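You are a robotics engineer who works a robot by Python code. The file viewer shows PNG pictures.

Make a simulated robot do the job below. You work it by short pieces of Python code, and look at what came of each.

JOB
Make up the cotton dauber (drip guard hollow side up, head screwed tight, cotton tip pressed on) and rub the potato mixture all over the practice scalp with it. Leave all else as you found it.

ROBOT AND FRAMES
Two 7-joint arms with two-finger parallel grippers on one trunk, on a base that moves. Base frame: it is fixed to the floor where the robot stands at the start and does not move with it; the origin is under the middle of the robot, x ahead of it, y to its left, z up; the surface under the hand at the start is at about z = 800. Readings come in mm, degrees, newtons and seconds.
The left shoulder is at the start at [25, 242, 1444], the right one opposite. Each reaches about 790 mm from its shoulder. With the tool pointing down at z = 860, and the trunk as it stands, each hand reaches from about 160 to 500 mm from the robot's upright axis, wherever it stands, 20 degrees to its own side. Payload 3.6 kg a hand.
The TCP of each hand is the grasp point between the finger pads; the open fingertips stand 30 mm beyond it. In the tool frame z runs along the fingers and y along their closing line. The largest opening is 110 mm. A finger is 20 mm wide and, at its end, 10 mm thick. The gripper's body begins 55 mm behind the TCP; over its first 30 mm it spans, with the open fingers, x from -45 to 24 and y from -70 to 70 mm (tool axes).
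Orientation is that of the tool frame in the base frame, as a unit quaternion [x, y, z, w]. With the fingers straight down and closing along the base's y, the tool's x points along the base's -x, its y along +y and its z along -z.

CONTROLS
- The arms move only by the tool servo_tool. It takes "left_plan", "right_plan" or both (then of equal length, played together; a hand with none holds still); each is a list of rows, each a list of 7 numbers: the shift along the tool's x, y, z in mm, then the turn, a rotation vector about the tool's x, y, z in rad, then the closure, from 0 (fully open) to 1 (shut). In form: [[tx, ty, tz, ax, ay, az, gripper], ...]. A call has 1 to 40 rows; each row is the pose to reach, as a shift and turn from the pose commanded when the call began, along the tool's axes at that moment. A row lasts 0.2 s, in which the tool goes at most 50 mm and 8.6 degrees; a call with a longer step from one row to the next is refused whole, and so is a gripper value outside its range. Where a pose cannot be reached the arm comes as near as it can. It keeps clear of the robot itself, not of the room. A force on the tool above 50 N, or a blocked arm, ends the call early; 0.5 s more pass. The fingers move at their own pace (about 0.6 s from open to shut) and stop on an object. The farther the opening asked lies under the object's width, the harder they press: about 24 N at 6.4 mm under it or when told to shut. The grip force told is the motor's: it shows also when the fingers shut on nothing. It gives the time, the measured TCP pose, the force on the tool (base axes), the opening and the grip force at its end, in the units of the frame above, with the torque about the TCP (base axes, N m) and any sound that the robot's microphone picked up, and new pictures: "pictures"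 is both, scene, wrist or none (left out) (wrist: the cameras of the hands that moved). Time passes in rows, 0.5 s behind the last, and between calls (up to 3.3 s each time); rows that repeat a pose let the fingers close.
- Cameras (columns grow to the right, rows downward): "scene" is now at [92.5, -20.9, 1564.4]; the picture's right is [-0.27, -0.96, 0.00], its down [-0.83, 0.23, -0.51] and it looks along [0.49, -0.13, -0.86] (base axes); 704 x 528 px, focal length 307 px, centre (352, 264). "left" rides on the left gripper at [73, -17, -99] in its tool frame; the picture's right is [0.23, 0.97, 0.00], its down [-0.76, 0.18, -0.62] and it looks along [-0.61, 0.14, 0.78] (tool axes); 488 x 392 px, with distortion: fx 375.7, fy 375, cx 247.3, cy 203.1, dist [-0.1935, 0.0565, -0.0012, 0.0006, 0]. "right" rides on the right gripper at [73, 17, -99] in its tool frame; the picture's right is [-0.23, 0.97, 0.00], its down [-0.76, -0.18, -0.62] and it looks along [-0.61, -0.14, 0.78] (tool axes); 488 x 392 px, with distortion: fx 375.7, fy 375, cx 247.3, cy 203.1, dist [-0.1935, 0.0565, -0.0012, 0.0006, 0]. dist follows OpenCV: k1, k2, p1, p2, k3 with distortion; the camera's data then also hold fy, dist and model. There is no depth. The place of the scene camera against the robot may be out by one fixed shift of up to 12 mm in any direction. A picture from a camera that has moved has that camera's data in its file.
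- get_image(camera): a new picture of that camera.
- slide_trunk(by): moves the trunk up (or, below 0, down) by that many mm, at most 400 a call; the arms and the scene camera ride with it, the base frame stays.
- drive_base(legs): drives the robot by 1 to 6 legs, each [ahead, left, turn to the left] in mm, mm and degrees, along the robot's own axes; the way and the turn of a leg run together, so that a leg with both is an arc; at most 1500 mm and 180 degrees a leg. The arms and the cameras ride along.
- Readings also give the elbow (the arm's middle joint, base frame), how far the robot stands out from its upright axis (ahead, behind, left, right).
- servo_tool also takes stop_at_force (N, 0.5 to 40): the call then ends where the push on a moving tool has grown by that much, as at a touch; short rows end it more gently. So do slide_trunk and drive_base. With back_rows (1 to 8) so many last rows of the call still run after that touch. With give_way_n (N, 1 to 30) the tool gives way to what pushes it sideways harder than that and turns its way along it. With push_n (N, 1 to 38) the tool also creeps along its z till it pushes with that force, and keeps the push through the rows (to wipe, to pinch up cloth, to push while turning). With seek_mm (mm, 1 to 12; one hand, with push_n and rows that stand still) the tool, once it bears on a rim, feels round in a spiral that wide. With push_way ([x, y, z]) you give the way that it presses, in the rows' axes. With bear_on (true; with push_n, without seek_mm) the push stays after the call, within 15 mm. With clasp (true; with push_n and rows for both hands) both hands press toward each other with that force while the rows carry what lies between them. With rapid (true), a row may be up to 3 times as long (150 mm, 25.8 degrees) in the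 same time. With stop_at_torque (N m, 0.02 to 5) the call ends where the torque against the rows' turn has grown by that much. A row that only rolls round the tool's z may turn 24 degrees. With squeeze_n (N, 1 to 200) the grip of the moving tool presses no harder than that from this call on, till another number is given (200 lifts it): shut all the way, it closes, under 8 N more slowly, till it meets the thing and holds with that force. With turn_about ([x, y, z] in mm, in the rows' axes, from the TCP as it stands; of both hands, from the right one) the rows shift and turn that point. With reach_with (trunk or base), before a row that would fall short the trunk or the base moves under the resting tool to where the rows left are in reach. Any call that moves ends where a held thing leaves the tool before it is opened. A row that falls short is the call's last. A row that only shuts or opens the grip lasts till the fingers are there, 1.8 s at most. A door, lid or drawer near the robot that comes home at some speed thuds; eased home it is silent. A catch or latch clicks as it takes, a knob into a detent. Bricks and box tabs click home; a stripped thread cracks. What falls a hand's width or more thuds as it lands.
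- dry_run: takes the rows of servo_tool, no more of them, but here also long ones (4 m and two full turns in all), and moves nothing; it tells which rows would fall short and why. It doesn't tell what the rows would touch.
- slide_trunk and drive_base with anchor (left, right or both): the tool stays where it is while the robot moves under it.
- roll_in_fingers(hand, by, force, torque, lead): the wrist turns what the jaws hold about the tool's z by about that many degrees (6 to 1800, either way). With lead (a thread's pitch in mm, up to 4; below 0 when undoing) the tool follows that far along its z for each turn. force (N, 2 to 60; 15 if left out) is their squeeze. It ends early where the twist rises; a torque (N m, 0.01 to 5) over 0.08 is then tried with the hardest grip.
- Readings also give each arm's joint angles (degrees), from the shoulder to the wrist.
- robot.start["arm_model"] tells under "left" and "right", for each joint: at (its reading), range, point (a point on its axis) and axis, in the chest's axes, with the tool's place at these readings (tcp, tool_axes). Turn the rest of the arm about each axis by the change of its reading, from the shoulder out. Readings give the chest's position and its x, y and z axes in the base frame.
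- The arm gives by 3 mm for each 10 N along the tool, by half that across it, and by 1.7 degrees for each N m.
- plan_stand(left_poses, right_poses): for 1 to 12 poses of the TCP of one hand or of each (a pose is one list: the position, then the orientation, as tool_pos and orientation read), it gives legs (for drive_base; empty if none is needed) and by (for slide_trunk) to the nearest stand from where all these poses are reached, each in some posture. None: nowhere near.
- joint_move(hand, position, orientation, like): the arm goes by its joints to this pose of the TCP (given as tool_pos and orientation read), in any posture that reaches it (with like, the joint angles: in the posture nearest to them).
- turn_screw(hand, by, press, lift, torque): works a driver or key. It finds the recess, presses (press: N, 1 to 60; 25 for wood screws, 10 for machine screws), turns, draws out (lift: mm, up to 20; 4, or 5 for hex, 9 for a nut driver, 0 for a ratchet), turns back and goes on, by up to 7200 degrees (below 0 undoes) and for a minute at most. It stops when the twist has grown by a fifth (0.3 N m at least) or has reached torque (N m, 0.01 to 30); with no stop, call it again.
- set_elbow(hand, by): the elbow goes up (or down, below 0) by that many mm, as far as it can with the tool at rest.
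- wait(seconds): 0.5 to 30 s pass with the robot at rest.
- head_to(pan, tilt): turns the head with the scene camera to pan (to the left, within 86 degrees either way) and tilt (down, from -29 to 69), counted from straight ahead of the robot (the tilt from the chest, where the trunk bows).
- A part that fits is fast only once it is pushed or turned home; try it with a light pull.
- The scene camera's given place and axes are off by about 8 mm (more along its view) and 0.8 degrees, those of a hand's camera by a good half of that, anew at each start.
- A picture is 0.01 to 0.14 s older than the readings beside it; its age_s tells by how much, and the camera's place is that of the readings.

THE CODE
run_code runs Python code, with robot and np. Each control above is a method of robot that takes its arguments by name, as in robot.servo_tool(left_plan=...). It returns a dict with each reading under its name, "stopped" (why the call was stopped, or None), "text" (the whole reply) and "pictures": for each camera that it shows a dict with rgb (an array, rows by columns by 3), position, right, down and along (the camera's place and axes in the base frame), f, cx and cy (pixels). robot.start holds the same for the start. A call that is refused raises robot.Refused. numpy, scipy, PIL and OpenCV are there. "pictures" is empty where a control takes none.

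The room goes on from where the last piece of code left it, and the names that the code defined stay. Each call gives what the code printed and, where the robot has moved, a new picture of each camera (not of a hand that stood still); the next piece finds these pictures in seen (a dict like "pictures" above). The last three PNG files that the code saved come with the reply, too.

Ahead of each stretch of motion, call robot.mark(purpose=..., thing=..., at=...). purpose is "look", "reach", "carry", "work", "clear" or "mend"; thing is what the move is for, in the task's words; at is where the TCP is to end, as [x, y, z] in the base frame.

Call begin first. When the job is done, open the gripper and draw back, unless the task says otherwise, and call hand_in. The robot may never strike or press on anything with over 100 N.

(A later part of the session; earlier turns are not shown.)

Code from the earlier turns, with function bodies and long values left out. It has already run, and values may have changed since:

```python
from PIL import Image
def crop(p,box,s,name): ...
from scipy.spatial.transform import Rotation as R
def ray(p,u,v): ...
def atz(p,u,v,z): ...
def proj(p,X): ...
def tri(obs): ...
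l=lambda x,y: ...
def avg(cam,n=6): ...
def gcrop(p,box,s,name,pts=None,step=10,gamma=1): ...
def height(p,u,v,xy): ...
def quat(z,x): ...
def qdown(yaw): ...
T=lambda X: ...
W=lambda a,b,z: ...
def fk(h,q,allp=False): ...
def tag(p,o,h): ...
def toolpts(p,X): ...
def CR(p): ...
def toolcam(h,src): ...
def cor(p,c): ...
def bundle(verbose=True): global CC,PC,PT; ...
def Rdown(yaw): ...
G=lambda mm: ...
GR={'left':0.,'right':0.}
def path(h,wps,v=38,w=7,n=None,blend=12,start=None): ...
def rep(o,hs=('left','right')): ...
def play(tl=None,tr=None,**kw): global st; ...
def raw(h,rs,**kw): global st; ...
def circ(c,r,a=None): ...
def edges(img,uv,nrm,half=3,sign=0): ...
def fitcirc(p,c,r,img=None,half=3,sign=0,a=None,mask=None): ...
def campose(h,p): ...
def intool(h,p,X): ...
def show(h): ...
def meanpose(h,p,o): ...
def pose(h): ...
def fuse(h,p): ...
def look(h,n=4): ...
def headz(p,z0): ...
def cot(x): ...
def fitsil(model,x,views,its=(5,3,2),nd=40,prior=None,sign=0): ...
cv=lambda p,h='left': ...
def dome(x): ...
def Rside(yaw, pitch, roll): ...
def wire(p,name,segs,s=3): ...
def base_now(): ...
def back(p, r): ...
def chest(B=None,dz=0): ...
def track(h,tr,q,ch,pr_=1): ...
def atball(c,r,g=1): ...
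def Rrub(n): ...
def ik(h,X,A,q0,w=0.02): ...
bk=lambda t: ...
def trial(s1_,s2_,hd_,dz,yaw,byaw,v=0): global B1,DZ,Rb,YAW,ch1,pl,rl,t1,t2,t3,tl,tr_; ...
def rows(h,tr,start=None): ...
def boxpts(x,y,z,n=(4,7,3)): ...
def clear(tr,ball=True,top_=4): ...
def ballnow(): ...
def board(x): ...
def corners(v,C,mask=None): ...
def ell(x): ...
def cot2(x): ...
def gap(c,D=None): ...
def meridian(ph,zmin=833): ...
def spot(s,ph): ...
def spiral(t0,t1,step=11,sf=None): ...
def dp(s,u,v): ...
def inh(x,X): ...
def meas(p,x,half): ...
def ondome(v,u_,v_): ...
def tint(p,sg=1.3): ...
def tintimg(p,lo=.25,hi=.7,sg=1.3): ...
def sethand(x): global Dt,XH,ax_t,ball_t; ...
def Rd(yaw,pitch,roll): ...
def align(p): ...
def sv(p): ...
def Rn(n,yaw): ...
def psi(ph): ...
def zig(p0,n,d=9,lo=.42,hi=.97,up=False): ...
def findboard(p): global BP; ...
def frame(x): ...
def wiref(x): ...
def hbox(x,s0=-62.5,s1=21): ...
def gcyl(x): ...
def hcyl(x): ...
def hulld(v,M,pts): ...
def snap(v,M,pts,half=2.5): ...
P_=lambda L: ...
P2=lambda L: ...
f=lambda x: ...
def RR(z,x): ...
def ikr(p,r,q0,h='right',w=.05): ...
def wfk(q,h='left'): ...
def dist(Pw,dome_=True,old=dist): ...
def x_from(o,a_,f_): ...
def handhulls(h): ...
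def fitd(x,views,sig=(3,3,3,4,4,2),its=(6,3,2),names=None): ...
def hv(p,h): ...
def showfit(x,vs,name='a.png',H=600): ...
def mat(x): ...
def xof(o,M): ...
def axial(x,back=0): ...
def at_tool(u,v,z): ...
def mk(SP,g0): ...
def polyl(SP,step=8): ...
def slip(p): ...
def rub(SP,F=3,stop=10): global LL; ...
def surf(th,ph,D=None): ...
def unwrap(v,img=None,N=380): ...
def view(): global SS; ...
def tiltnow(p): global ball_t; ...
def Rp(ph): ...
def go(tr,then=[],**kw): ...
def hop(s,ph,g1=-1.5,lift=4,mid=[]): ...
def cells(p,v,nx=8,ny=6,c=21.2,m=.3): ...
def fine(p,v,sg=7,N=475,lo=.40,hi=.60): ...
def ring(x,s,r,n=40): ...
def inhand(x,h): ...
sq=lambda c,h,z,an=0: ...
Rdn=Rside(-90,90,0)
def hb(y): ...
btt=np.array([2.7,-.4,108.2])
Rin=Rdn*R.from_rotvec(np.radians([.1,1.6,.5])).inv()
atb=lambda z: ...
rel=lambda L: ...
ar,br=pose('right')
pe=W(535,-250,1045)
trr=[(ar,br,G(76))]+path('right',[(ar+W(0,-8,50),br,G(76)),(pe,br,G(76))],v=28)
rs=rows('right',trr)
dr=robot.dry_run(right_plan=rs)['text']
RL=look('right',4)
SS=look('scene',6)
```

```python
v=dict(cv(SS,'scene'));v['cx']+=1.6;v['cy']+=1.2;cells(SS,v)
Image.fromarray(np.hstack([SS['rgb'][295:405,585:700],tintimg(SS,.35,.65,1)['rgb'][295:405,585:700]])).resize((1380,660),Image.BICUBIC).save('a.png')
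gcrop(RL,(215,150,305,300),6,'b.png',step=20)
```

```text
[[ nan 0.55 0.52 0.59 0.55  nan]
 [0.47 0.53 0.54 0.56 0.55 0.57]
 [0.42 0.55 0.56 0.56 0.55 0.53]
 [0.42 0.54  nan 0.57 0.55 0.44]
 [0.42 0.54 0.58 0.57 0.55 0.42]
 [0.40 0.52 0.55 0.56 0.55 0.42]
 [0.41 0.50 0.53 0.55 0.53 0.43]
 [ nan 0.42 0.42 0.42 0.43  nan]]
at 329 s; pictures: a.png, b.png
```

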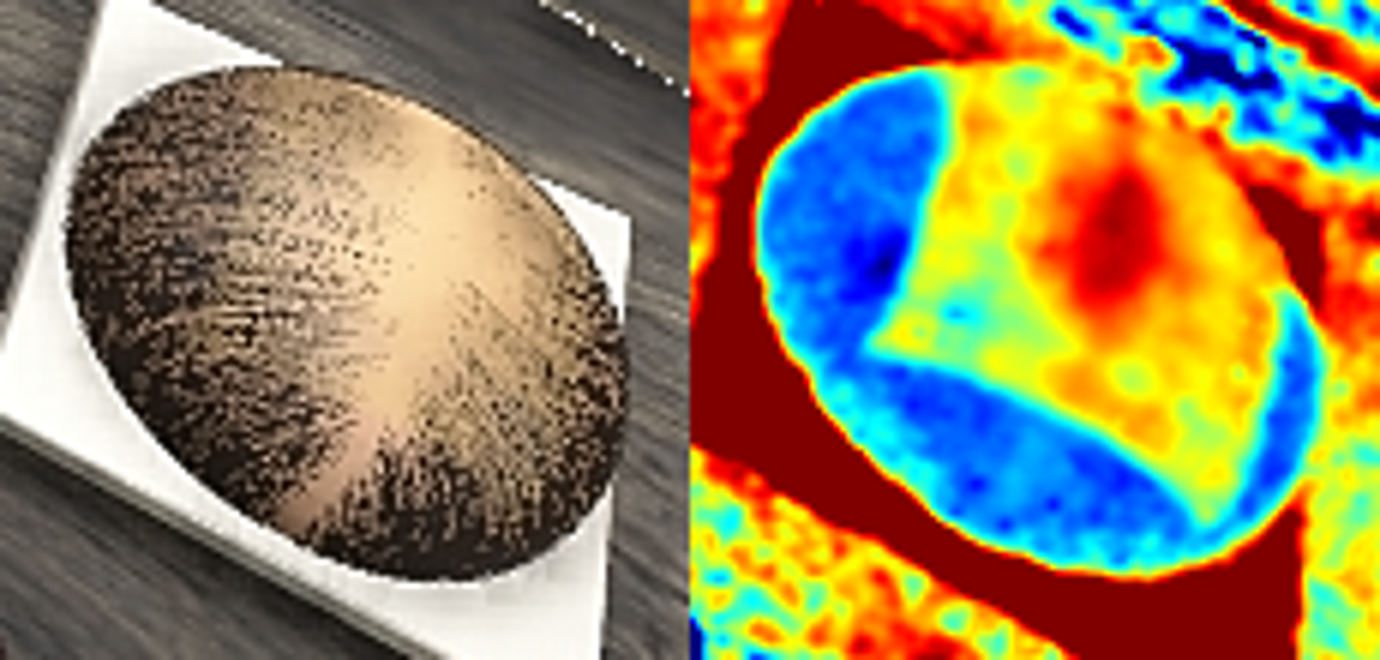

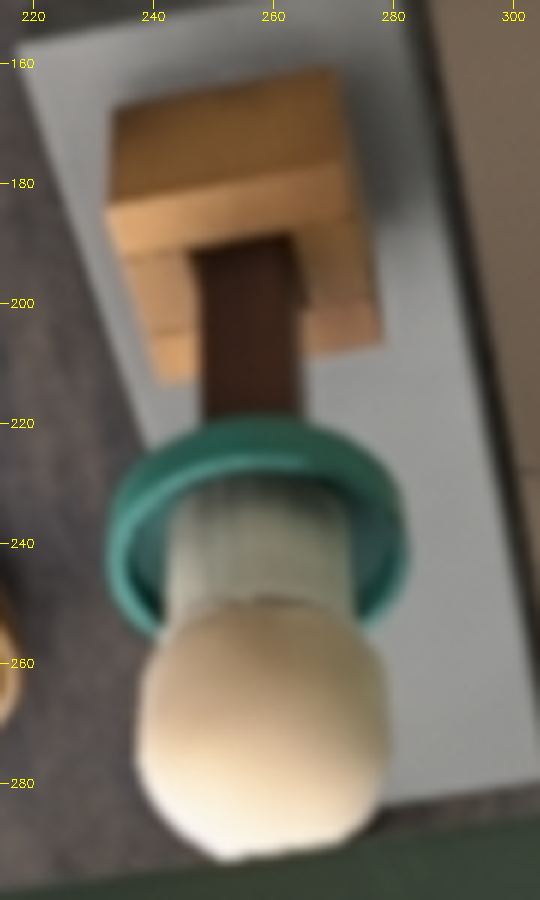

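Request:
hand_in()

```text
Handed in.
```

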